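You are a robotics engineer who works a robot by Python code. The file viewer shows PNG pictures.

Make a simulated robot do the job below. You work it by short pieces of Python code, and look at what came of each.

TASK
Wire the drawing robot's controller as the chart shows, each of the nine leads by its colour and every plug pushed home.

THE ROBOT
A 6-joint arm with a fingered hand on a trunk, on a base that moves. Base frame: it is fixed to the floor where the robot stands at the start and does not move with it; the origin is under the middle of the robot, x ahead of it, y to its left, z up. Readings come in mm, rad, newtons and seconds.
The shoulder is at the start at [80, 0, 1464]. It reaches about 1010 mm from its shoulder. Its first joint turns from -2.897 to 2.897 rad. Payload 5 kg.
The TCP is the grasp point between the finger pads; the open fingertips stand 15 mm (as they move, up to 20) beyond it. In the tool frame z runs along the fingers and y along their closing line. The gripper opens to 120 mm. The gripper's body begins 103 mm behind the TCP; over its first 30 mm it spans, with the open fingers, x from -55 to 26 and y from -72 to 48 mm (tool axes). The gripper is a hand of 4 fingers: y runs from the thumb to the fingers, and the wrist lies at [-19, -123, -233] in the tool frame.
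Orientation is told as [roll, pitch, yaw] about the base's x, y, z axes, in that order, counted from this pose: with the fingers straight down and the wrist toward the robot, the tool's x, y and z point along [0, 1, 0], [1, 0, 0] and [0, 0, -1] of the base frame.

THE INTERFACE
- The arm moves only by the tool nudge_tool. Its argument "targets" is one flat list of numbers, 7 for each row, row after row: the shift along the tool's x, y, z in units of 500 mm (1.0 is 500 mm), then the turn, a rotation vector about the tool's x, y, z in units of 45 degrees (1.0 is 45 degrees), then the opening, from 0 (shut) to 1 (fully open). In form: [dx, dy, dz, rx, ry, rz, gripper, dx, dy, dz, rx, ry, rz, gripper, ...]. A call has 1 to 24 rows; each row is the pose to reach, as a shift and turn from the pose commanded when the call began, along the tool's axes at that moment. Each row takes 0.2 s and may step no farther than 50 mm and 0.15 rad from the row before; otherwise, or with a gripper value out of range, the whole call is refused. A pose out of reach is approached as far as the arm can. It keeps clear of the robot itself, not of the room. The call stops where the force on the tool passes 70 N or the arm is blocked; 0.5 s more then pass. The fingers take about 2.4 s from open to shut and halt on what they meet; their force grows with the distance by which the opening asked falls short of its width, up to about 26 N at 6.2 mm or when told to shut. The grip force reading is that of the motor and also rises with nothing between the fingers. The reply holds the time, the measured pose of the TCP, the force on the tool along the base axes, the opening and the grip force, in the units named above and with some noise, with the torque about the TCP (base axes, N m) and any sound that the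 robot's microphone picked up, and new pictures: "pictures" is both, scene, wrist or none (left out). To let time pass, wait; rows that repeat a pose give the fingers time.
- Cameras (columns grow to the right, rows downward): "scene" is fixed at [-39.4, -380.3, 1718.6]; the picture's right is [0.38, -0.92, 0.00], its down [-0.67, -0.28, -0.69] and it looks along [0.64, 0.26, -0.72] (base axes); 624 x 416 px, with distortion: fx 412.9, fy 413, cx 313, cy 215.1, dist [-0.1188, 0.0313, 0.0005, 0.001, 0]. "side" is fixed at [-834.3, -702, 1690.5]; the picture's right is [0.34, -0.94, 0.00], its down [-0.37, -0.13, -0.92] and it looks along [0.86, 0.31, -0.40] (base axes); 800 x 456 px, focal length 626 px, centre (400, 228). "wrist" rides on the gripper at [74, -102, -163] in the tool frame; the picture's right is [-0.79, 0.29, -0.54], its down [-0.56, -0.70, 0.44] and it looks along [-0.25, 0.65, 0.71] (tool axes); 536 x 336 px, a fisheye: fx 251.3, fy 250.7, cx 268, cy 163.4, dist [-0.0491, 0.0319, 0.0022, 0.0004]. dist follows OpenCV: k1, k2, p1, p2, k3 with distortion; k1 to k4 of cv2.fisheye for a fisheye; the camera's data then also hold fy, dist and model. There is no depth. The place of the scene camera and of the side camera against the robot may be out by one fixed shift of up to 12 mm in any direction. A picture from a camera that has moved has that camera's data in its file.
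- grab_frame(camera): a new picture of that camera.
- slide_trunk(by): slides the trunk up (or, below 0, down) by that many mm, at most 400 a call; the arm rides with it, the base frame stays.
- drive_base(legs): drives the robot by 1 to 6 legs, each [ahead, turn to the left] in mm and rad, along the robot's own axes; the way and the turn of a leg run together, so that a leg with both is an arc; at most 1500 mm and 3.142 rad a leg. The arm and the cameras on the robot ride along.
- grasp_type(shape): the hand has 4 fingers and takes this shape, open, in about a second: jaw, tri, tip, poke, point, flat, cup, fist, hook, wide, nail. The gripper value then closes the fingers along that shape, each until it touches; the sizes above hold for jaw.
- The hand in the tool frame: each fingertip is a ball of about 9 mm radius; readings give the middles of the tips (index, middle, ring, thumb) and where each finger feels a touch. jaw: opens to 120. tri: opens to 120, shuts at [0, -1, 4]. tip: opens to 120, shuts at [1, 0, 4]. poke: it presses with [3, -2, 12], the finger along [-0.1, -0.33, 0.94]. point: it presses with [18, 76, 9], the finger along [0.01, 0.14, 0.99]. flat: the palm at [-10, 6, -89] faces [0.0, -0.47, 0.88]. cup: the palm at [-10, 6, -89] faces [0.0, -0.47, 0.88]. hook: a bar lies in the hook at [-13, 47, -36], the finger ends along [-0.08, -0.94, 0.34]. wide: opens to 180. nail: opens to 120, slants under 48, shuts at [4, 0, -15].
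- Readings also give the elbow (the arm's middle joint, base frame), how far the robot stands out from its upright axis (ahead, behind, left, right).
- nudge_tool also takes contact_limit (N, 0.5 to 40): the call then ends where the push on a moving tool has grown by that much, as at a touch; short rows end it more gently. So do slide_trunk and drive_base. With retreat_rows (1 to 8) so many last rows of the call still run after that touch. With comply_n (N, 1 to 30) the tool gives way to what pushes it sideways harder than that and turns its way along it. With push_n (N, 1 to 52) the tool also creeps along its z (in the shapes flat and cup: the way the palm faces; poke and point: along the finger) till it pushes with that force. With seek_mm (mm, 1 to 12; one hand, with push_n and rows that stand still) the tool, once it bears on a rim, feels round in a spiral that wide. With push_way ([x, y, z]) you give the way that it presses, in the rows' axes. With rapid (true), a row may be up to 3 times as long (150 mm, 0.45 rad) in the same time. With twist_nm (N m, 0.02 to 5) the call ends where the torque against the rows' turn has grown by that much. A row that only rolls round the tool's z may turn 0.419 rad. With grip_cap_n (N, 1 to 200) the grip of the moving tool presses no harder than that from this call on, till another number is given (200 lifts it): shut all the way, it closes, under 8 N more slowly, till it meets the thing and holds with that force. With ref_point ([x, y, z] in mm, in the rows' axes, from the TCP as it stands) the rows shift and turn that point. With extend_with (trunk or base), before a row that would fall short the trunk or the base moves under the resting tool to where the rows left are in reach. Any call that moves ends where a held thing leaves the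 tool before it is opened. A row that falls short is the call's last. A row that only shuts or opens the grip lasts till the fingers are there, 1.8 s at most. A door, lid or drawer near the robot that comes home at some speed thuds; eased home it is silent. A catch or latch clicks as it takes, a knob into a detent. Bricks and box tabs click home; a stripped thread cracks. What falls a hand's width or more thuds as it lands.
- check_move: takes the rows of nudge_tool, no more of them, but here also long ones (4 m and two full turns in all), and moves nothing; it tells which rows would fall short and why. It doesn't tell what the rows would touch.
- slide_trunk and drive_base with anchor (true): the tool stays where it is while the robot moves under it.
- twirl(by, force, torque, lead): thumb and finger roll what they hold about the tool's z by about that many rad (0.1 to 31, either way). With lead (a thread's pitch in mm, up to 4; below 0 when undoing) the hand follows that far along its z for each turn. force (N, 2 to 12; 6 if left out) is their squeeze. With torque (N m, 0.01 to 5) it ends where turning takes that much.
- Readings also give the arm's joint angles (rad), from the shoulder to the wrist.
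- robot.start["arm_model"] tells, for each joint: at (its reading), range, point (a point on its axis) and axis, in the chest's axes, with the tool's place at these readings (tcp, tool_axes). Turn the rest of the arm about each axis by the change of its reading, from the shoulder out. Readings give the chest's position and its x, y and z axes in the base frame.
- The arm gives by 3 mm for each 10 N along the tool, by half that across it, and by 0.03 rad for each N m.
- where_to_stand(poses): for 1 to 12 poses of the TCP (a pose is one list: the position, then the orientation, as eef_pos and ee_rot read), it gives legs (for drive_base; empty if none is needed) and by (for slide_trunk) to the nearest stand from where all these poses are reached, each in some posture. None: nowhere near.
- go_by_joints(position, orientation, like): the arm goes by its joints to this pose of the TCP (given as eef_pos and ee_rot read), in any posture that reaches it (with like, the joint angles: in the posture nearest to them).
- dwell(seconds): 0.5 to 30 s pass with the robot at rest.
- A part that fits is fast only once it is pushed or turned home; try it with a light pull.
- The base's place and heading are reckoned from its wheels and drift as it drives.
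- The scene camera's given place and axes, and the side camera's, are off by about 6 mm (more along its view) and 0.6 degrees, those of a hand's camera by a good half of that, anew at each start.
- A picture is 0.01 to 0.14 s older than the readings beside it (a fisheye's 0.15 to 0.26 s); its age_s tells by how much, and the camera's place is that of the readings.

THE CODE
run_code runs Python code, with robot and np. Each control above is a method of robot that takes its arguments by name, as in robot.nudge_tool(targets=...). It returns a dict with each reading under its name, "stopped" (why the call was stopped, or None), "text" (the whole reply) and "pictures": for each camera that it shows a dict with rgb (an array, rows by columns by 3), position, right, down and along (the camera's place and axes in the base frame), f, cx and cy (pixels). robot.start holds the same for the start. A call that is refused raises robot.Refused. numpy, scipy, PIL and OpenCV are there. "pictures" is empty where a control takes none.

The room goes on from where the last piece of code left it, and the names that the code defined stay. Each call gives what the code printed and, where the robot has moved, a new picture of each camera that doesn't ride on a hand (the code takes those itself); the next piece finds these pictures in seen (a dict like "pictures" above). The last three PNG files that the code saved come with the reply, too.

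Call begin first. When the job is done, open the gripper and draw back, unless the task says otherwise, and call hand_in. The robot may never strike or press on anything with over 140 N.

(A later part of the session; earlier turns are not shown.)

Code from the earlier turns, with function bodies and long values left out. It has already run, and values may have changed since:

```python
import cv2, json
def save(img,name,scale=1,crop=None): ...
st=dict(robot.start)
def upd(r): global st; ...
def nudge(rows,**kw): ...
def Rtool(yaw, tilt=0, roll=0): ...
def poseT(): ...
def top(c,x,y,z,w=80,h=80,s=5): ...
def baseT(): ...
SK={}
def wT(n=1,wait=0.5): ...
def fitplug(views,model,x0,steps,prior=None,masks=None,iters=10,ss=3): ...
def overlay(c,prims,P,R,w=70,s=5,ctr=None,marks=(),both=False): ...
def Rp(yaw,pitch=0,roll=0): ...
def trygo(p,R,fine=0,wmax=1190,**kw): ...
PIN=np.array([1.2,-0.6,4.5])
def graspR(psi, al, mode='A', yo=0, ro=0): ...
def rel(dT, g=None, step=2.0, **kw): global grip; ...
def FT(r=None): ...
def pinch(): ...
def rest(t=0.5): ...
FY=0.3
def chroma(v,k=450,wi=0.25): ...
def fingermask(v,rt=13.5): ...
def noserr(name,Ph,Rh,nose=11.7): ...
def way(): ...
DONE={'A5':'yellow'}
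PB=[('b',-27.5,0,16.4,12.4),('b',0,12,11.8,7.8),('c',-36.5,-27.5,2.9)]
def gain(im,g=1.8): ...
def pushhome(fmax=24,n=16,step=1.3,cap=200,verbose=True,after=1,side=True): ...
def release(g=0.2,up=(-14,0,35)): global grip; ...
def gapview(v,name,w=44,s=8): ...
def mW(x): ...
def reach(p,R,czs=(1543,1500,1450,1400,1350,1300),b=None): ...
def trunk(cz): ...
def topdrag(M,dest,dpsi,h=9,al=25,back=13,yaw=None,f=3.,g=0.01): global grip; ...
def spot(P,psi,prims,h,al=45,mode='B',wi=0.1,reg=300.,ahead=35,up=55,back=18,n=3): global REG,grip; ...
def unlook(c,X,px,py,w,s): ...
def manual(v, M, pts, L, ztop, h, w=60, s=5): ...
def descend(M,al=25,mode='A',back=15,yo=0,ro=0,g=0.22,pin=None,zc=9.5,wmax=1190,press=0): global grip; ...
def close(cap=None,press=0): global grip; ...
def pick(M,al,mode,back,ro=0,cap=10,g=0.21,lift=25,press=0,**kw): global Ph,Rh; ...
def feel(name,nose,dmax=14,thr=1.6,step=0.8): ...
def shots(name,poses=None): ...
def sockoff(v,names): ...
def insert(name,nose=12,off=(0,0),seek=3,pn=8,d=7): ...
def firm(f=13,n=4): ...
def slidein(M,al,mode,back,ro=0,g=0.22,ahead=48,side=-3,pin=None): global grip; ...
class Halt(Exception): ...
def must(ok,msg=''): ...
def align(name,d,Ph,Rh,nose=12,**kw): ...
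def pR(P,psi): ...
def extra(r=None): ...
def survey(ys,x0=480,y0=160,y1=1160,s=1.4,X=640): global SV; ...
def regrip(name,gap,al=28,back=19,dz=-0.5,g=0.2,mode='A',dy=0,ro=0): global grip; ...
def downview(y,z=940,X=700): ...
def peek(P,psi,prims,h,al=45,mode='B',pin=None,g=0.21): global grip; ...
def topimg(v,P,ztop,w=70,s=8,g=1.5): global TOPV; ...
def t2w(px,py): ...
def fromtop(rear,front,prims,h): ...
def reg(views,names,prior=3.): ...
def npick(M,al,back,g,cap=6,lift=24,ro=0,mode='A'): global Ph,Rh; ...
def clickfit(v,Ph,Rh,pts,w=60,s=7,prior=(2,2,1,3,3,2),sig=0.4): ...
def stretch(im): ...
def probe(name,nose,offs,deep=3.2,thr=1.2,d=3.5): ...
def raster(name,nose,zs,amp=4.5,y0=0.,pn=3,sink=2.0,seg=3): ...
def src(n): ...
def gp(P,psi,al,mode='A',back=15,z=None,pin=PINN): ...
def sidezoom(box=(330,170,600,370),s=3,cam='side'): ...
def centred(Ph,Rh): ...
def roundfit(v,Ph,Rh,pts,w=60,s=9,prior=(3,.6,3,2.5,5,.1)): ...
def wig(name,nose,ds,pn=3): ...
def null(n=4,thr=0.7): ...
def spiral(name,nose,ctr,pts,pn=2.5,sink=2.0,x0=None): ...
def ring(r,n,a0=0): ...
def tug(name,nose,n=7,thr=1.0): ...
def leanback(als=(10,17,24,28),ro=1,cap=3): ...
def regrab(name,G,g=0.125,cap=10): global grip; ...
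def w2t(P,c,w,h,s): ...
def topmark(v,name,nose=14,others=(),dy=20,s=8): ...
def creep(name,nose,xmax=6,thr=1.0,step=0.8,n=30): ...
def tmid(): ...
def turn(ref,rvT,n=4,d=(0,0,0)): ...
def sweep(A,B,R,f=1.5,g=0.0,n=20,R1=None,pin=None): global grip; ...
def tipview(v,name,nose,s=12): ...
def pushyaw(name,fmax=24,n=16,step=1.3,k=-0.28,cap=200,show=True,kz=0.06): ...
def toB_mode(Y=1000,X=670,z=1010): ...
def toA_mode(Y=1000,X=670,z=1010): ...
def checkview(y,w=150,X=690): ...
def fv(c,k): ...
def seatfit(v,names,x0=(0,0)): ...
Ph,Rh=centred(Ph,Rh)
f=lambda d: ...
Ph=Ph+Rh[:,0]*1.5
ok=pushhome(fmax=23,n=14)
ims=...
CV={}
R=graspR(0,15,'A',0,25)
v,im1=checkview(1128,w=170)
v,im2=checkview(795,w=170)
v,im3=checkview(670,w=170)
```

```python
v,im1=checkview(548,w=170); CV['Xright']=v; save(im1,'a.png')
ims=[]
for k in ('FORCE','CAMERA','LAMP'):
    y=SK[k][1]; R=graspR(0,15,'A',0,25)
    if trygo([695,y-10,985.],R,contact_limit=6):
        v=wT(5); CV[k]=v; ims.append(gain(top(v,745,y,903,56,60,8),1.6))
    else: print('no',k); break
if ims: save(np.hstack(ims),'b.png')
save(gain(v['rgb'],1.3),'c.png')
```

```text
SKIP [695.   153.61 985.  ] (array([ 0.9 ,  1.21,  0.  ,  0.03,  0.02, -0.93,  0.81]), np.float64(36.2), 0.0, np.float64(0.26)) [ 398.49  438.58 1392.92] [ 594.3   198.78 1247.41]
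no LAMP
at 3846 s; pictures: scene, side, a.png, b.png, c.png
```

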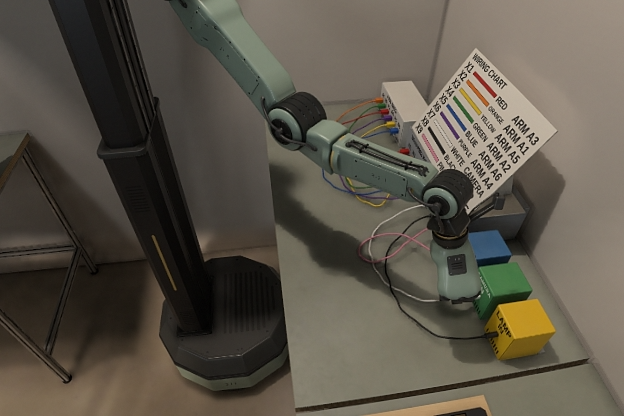

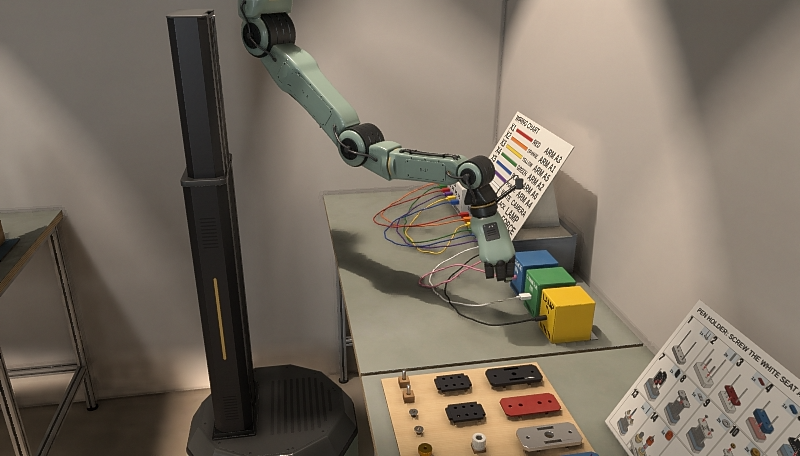

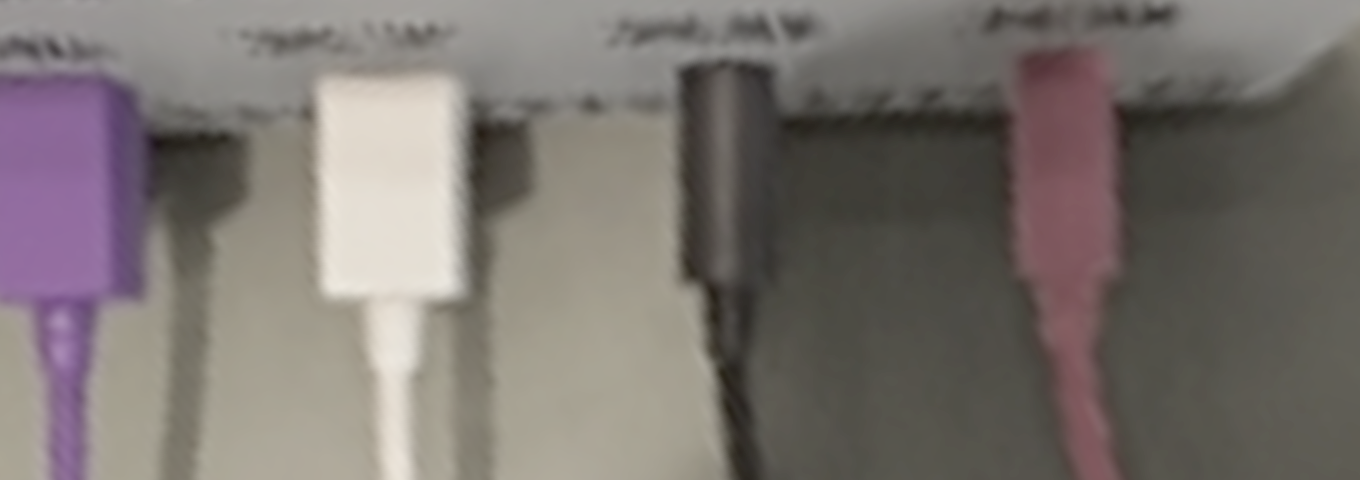

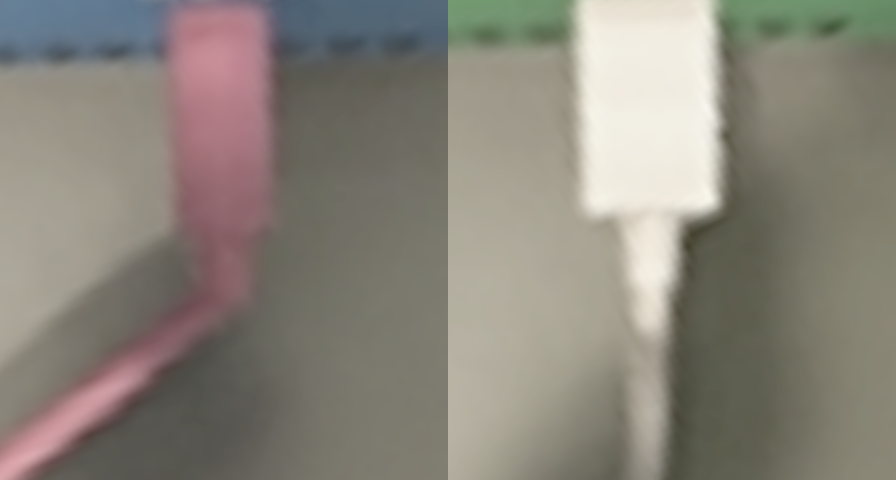

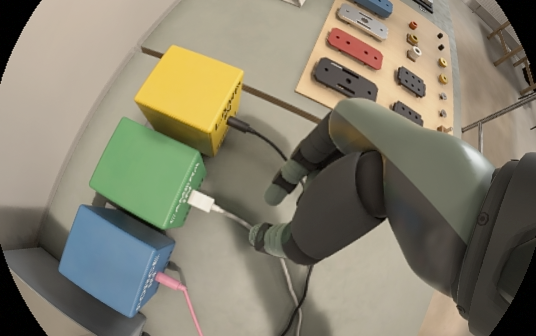

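```python
ims=[gain(top(CV['FORCE'],768,SK['FORCE'][1],903,56,70,8),1.5),gain(top(CV['CAMERA'],768,SK['CAMERA'][1],903,56,70,8),1.1),gain(top(CV['CAMERA'],770,SK['LAMP'][1],903,56,70,8),1.5)]
save(np.hstack(ims),'a.png')
save(np.hstack([gain(top(CV['Xright'],757,SK['X7'][1],903,56,70,8),1.1),gain(top(CV['Xright'],757,SK['X8'][1],903,56,70,8),1.6),gain(top(CV['FORCE'],760,SK['X9'][1],903,56,70,8),1.5)]),'b.png')
```

```text
at 3846 s; pictures: a.png, b.png
```

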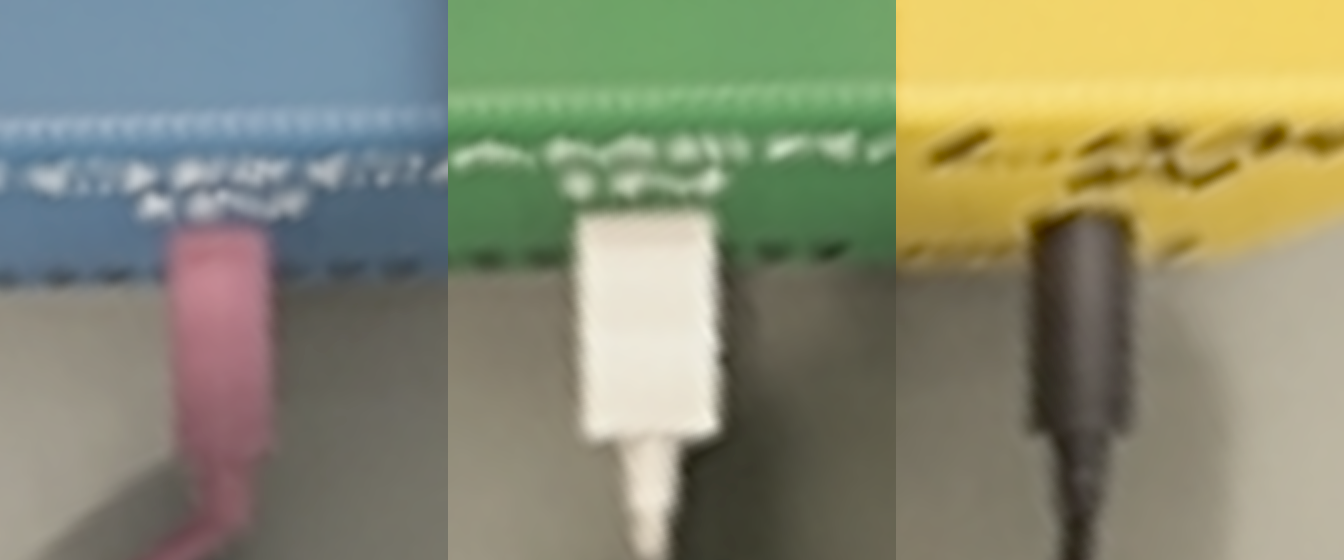

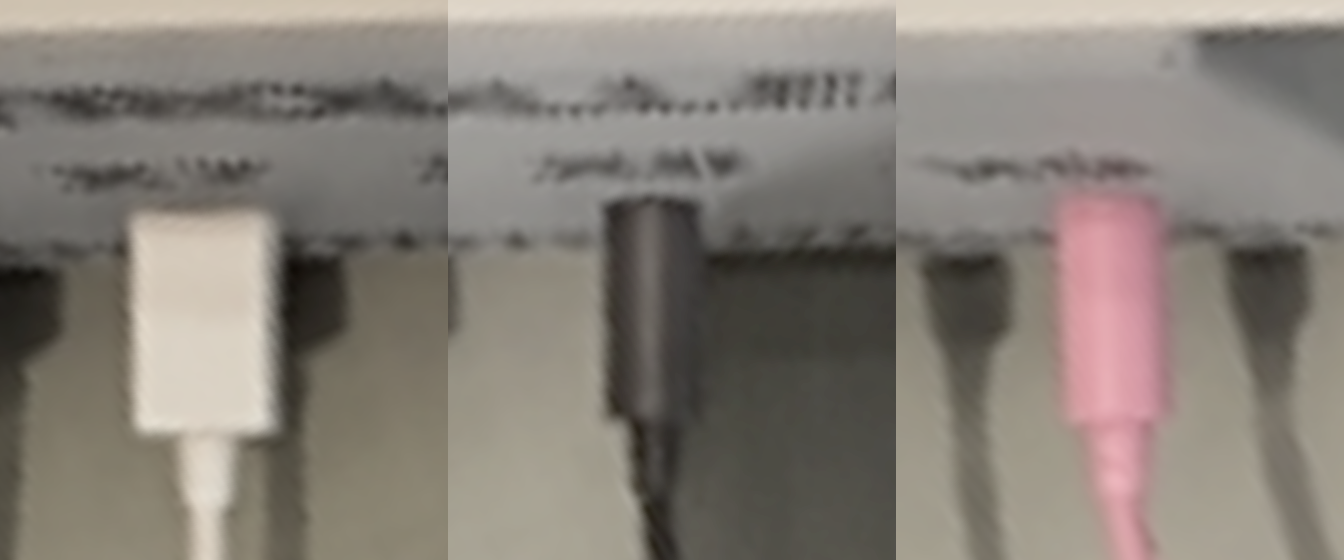

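```python
must(trygo([690,420,1000.],graspR(0,15,'A',0,25),contact_limit=6))
R=graspR(FY,28,'A',0,-1.5)
must(trygo([690,585,975.],R,contact_limit=6))
G=SK['X7']+[-18+5,2,0]
must(trygo(G+[-35,0,42]-R@PIN,R,fine=1,contact_limit=6)); v=wT(5)
for w_ in (v,CV['Xright'],CV['Xmid']):
  for k in ('X5','X6','X7'):
    mod=lambda x:(PB[:1],SK[k]+[x[0],x[1],.5],Rp(1.5))
    try:
        x_,sd_,r_=fitplug([chroma(w_,wi=0.5)],mod,np.array([6.,2.]),[.4,.4],prior=(5,5),masks=[fingermask(w_)],iters=8,ss=3); print(k,x_,sd_,r_)
    except Exception as e: print(k,e)
save(np.hstack([gain(overlay(v,PB[:1],SK[k]+[6,2,.5],Rp(1.5),w=55,s=7),1.2) for k in ('X5','X6','X7')]),'a.png'); save(gain(v['rgb'],1.3),'b.png')
```

```text
X5 [5.07 4.03] [0.12 0.09] [20.3]
X6 [6.53 2.64] [0.18 0.14] [15.2]
X7 [6.64 4.34] [0.15 0.12] [24.9]
X5 [4.75 4.57] [0.16 0.15] [26.1]
X6 [6.13 2.49] [0.23 0.21] [20.0]
X7 [5.51 3.62] [0.22 0.16] [23.9]
X5 [6.2  4.15] [0.14 0.1 ] [18.0]
X6 [7.61 2.91] [0.21 0.16] [14.0]
X7 [10.14  3.51] [0.22 0.14] [28.1]
at 3864 s; pictures: scene, side, a.png, b.png
```

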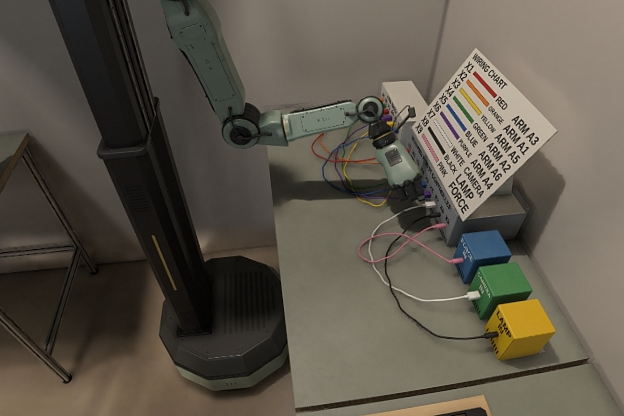

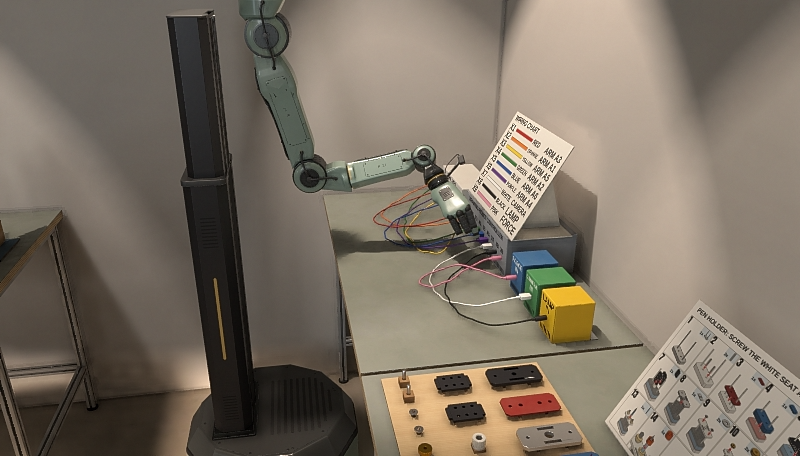

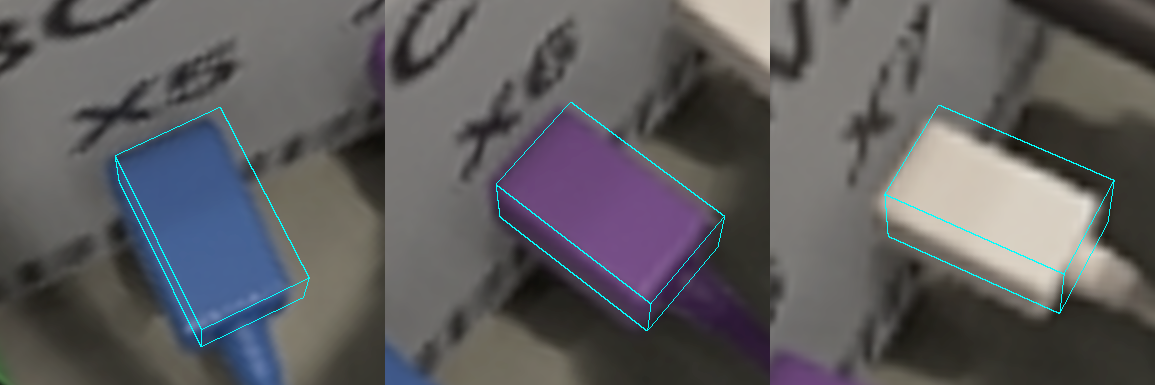

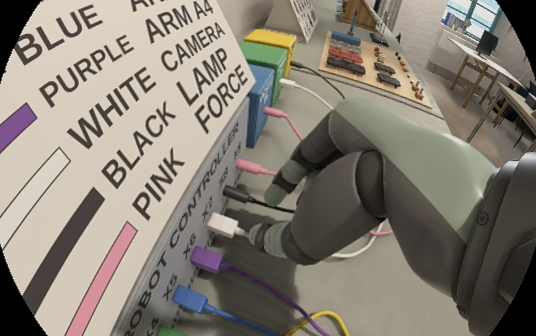

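```python
for k in SK: SK[k]=SK[k]+np.array([6.5,3.9,0])
FY=1.3
regrip('X7',0.0,al=28,back=18,dz=0,g=0.19,ro=-1.5)
print(null())
ok=pushyaw('X7',fmax=16,n=10,k=0,cap=200,kz=0); print(ok)
```

```text
at [-1.04 -0.79  0.64] [-1.01 -3.12  1.8 ]
gripped 13.1 10.9 [-1.41 -1.33 -0.07] [[3.3, 9.2, 4.6], None, None, [0.7, -8.0, 3.6]]
[-0.43 -0.42 -0.06]
[ 0.35 -0.21  0.  ] [-1.97 -0.11  0.19] 0.0 11.5 []
[ 1.91 -0.31  1.3 ] [-4.49 -0.76  0.13] 0.0 11.5 []
[ 2.04 -0.27  1.29] [-5.56 -1.45  0.23] 0.0 11.5 []
[ 2.07 -0.83  1.  ] [-6.84 -1.19  0.18] 0.0 11.5 []
[ 1.31 -0.    1.89] [-9.15 -0.5  -0.11] 0.0 11.5 []
[1.51 0.34 1.69] [-11.23  -1.35  -0.16] 0.0 11.5 []
[1.66 0.36 1.49] [-14.31   0.76   1.14] 0.0 11.5 []
[ 3.51 -0.02  1.18] [-16.82   1.54   1.29] 0.0 11.2 []
False
at 3888 s; pictures: scene, side, a.png
```

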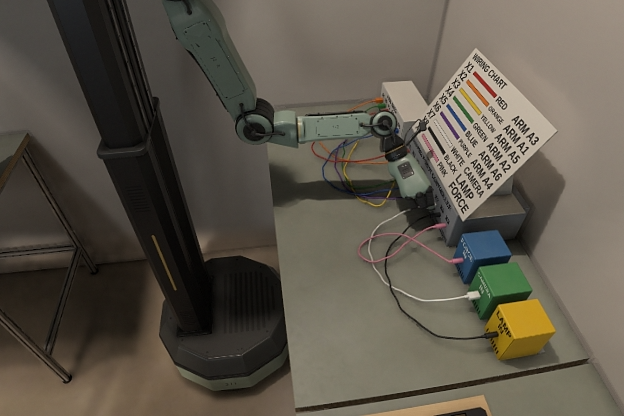

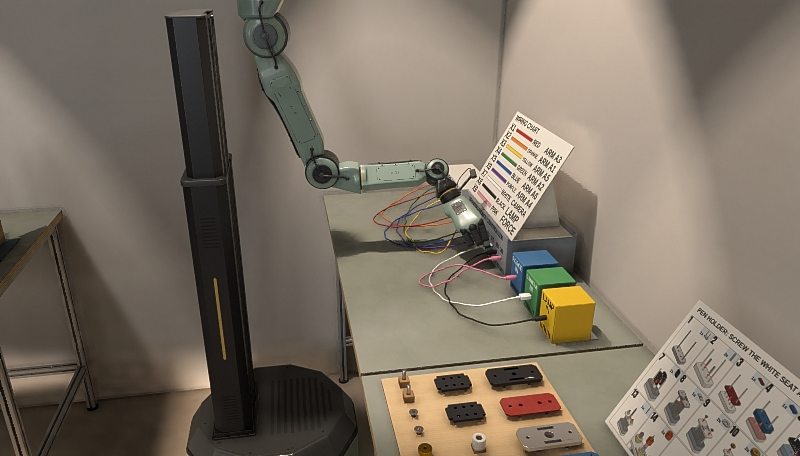

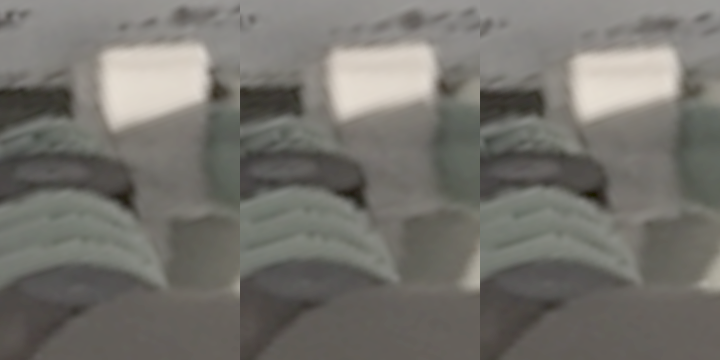

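```python
p0=pinch()
for i in range(16):
    F=FT()
    if F[0]>2.6: break
    rel([-1.5 if F[0]<-3 else -0.7,0,0],step=0.7); rest(); print(pinch()-p0,FT(),extra())
ims=[gain(top(wT(3),SK['X7'][0]-20,SK['X7'][1],901,40,60,6),1.3)]
firm(10,n=8)
ims.append(gain(top(wT(3),SK['X7'][0]-20,SK['X7'][1],901,40,60,6),1.3))
release(g=0.18,up=(-25,0,35)); save(np.hstack(ims),'a.png')
v,im=checkview(590,w=190); save(im,'b.png')
```

```text
[ 0.36 -0.46  0.08] [-14.26   0.37   1.47] []
[-0.3   0.29 -0.99] [-12.42   0.74   0.75] []
[-0.4   0.12 -0.99] [-11.98   1.74   0.74] []
[-0.75  0.12 -0.69] [-7.59  0.86 -0.21] []
[-1.47  0.07  0.51] [-5.71  0.91  0.22] []
[-1.86  0.19  0.52] [-1.75  0.51  0.33] []
[-1.86  0.19  0.52] [-1.62  0.3  -0.2 ] []
[-1.16 -0.22 -0.37] [ 1.14 -0.26  0.13] []
[-1.25 -0.17 -0.47] [ 1.97 -0.25  0.66] []
[-1.34 -0.12 -0.18] [ 3.44 -0.6  -0.36] []
firm [-11.44   0.59   0.5 ] []
release at [-9.95  0.19  0.31]
at 3918 s; pictures: scene, side, a.png, b.png
```

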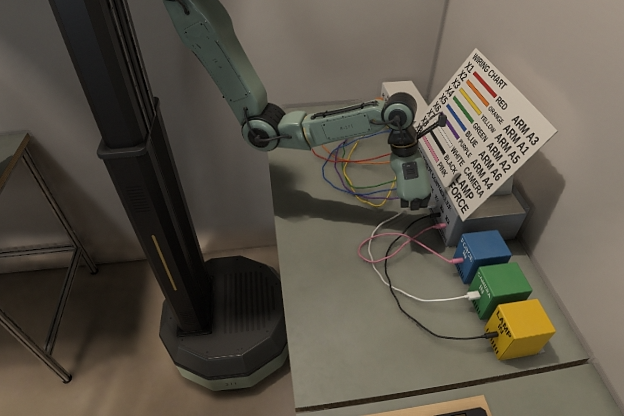

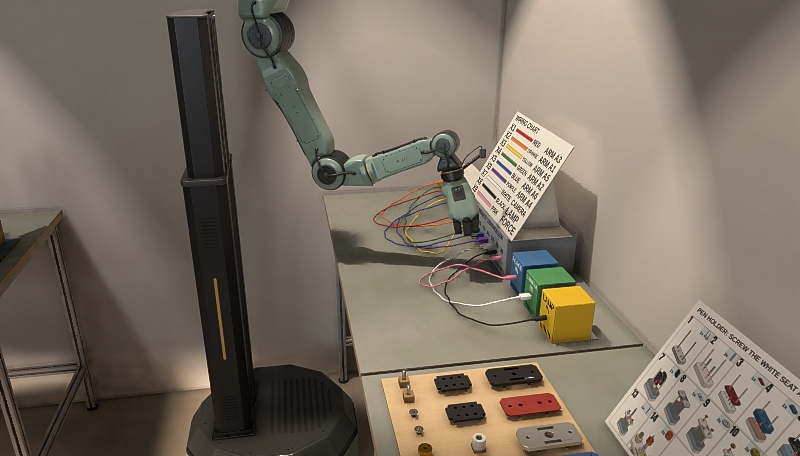

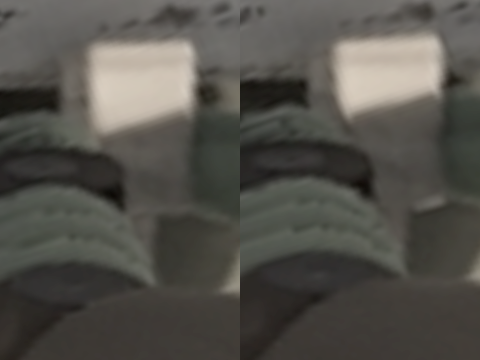

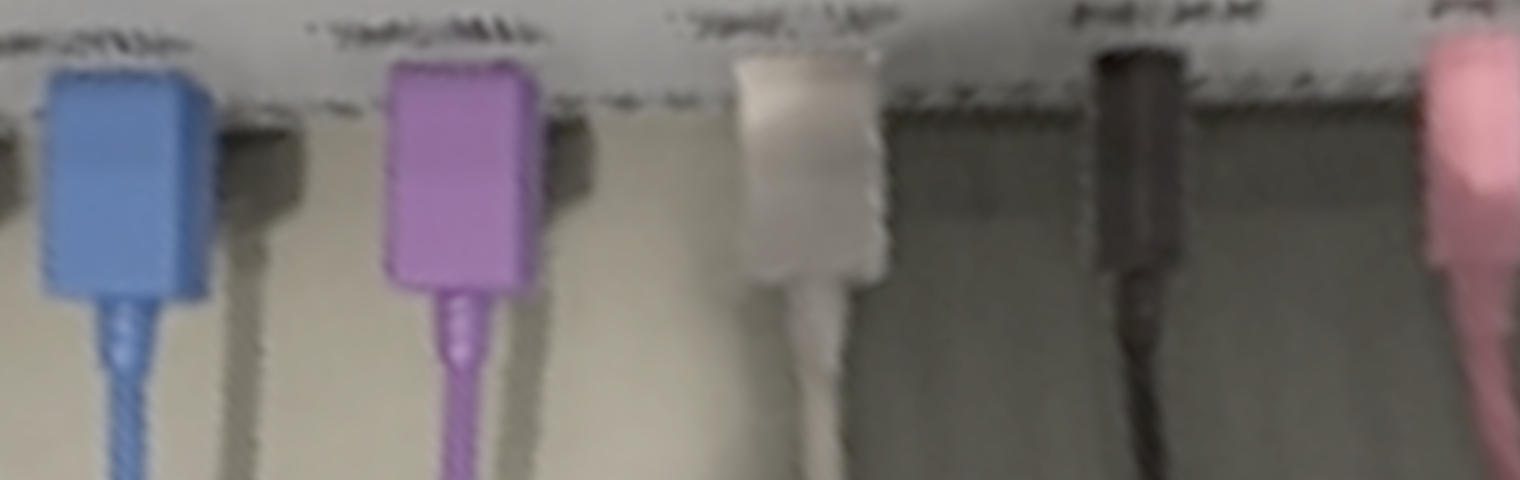

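```python
must(trygo([620,640,1040.],graspR(0,25,'A',0,10),contact_limit=6))
r=upd(robot.drive_base(legs=[[-120,0]],contact_limit=6)); print(r['stopped'],baseT(),poseT()[0])
must(trygo([500,760,1080.],Rtool(-20,0,20)))
v=wT(4); save(gain(cv2.resize(v['rgb'],None,fx=2.5,fy=2.5,interpolation=cv2.INTER_CUBIC),1.2),'a.png')
grip=1.0; nudge([[0]*6+[1.0]]*3); upd(robot.dwell(seconds=3)); print(st['finger_gap'],FT(),extra()); print(st['text'].split('\n')[-1])
save(sidezoom((340,100,620,360),4),'b.png'); save(sidezoom((290,40,580,380),3,cam='scene'),'c.png')
```

```text
None (np.float64(-48.70398411581625), np.float64(736.8262494857565), np.float64(1.143713337629869)) [ 501.73  637.21 1042.  ]
SKIP [ 500.  760. 1080.] (array([-0.01,  0.32,  0.  ,  2.05, -0.12, -2.01,  0.3 ]), np.float64(31.9), 0.0, np.float64(0.14)) [ 194.32  746.35 1125.85] [ 459.51  753.97 1341.8 ]
Traceback (most recent call last):
  File "code291", line 3, in <module>
    must(trygo([500,760,1080.],Rtool(-20,0,20)))
    ~~~~^^^^^^^^^^^^^^^^^^^^^^^^^^^^^^^^^^^^^^^^
  File "code84", line 5, in must
    if not ok: raise Halt('move failed '+msg+' '+str(st['stopped']))
               ^^^^^^^^^^^^^^^^^^^^^^^^^^^^^^^^^^^^^^^^^^^^^^^^^^^^^
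Halt: move failed  None
at 3926 s; pictures: scene, side
```

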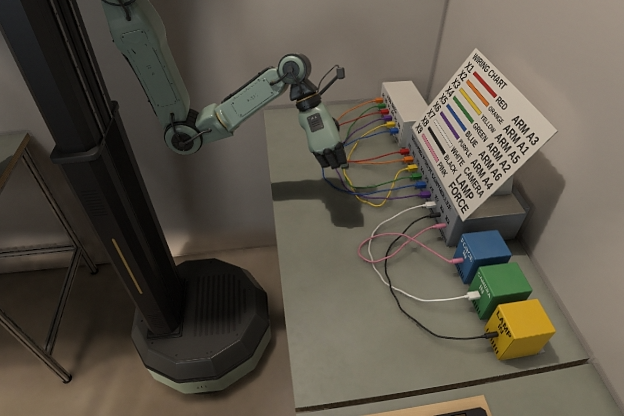

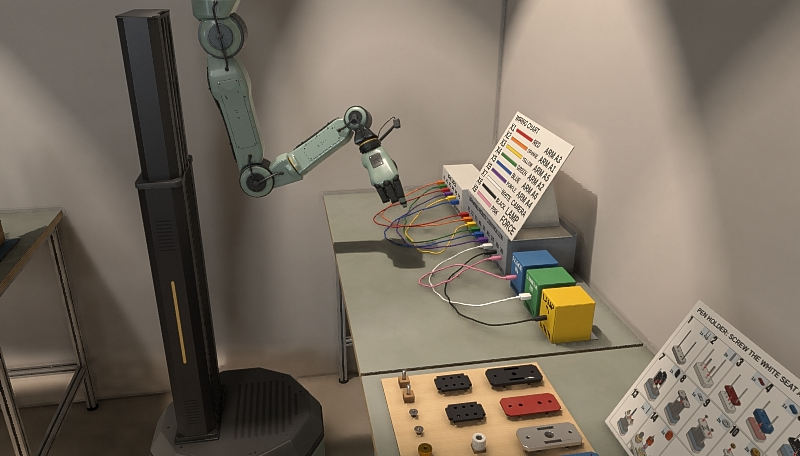

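```python
print(trygo([480,720,1020.],graspR(55,20,'A',0,0),contact_limit=6))
v=wT(4); save(gain(cv2.resize(v['rgb'],None,fx=2.5,fy=2.5,interpolation=cv2.INTER_CUBIC),1.2),'a.png')
grip=1.0; nudge([[0]*6+[1.0]]*3); upd(robot.dwell(seconds=3)); print(st['finger_gap'],FT(),extra()); print(st['text'].split('\n')[-1])
save(sidezoom((340,100,620,360),4),'b.png'); save(sidezoom((290,40,580,380),3,cam='scene'),'c.png')
```

```text
True
114.5 [-0.   -0.08  0.13] []
stops so far: 1, the hardest at 71 N
at 3939 s; pictures: scene, side, a.png, b.png, c.png
```

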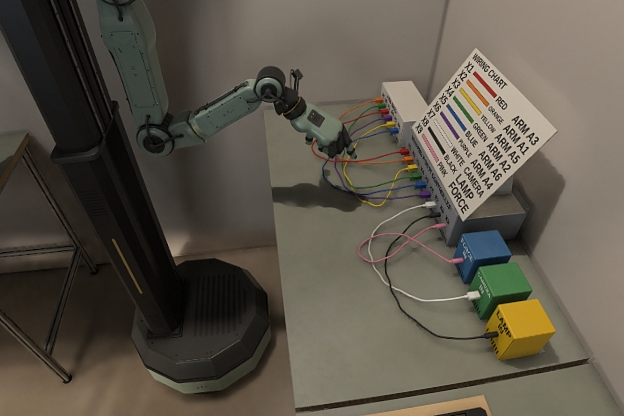

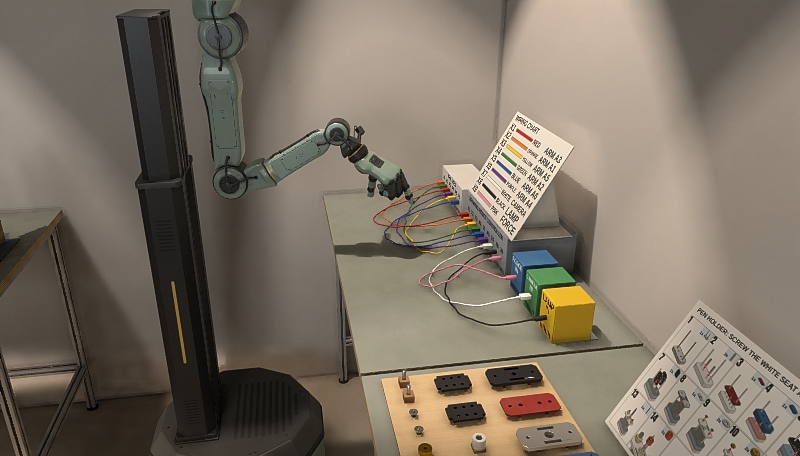

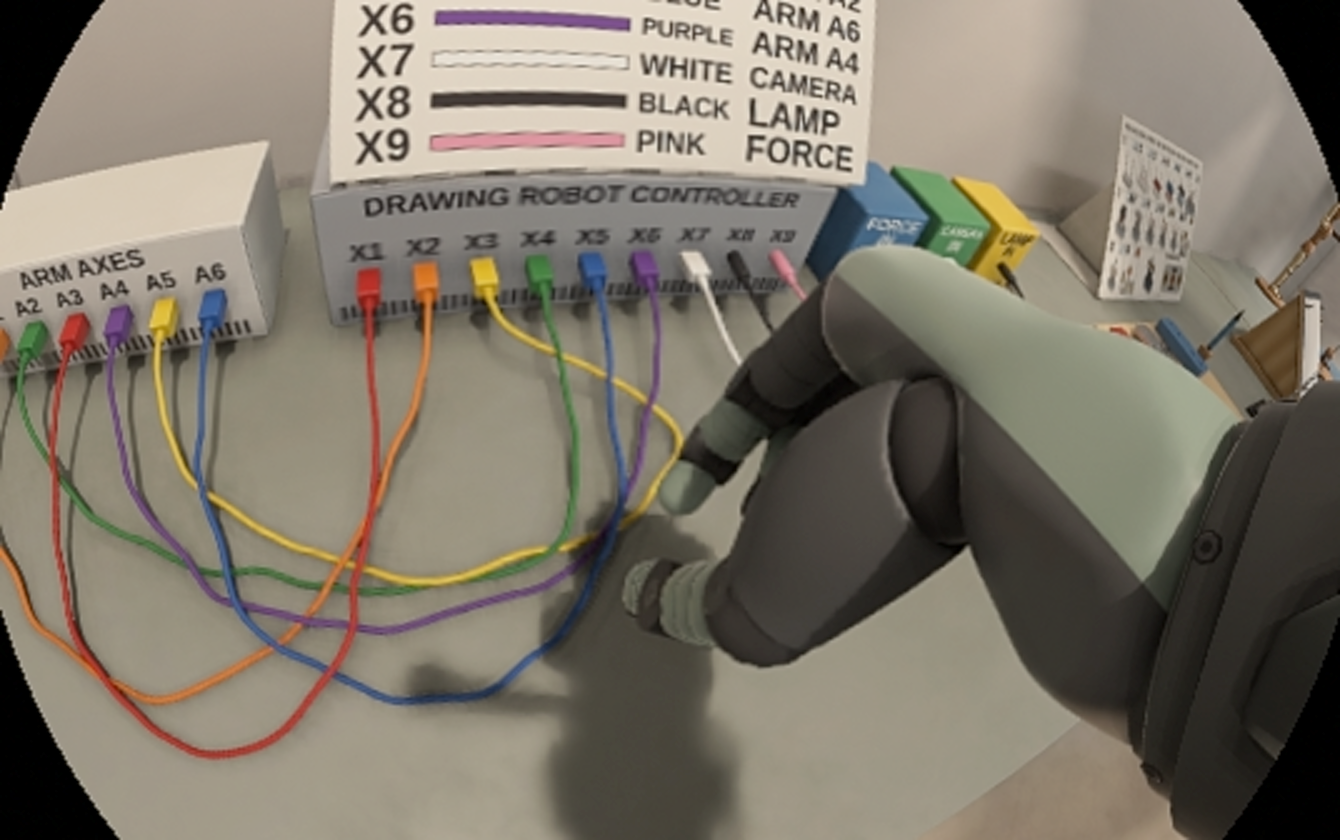

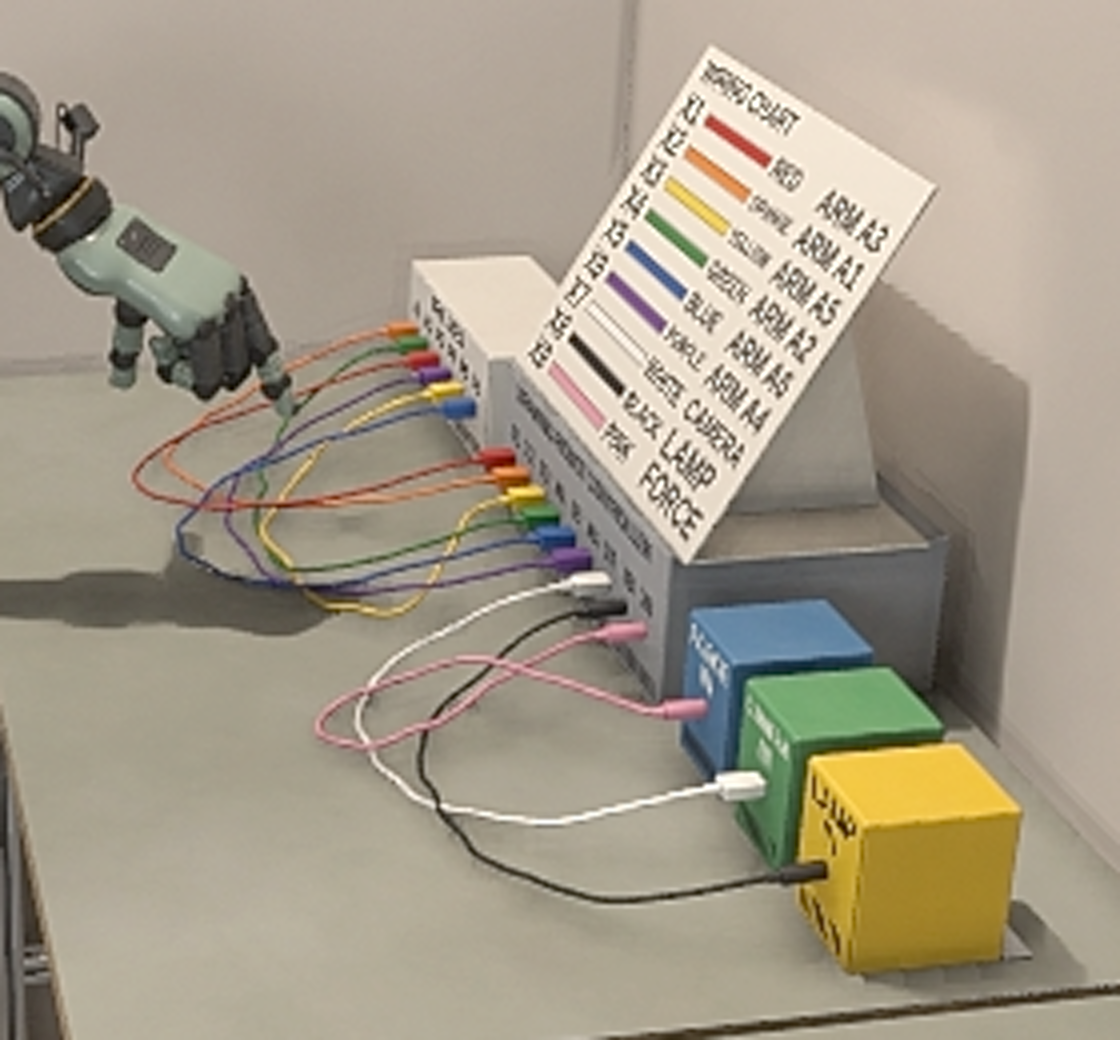

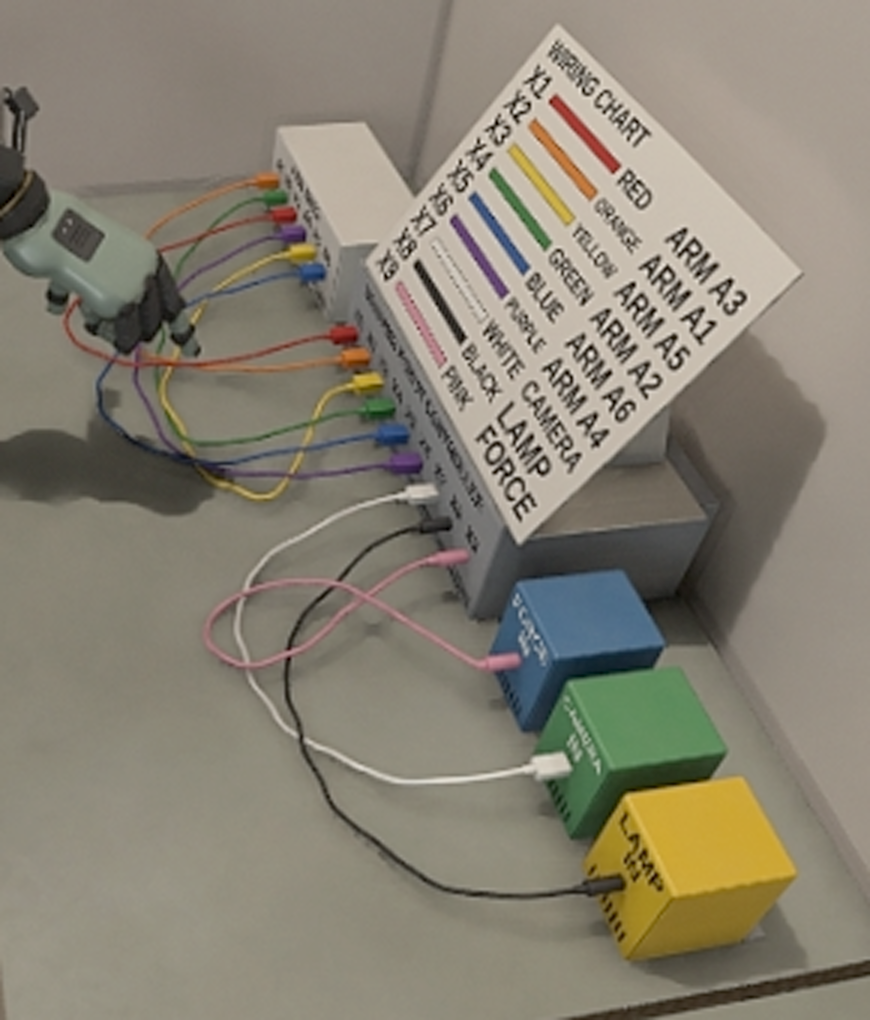

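```python
r=upd(robot.slide_trunk(by=45.)); print(r['stopped'])
r=upd(robot.drive_base(legs=[[-70,0]],contact_limit=6)); print(r['stopped'],baseT(),poseT()[0])
upd(robot.dwell(seconds=3)); print(st['finger_gap'],FT(),extra(),st['touch'])
```

```text
None
None (np.float64(-118.57550467492152), np.float64(738.1606462627818), np.float64(0.9718259990906262)) [ 409.06  717.66 1064.8 ]
Traceback (most recent call last):
  File "code293", line 3, in <module>
    upd(robot.dwell(seconds=3)); print(st['finger_gap'],FT(),extra(),st['touch'])
                                                                     ~~^^^^^^^^^
KeyError: 'touch'
at 3946 s; pictures: scene, side
```

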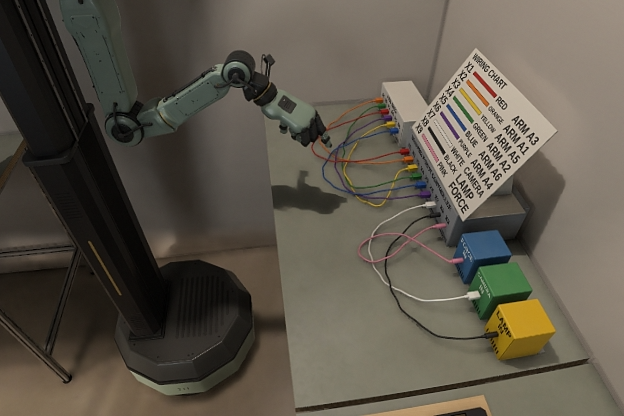

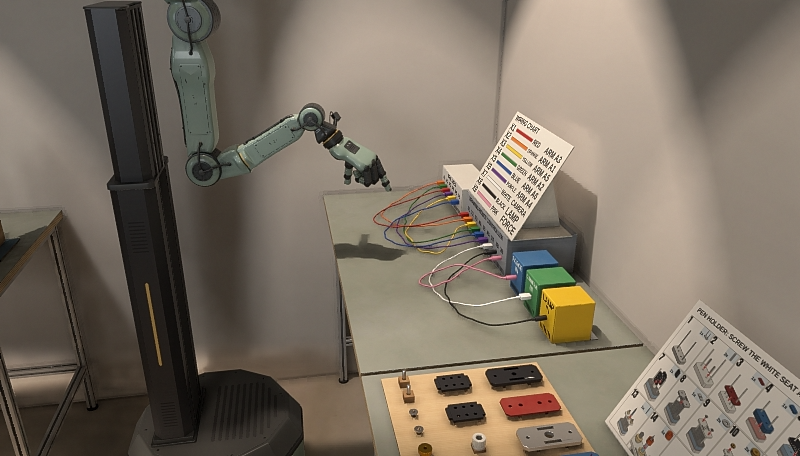

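Request:
hand_in()

```text
Handed in.
```

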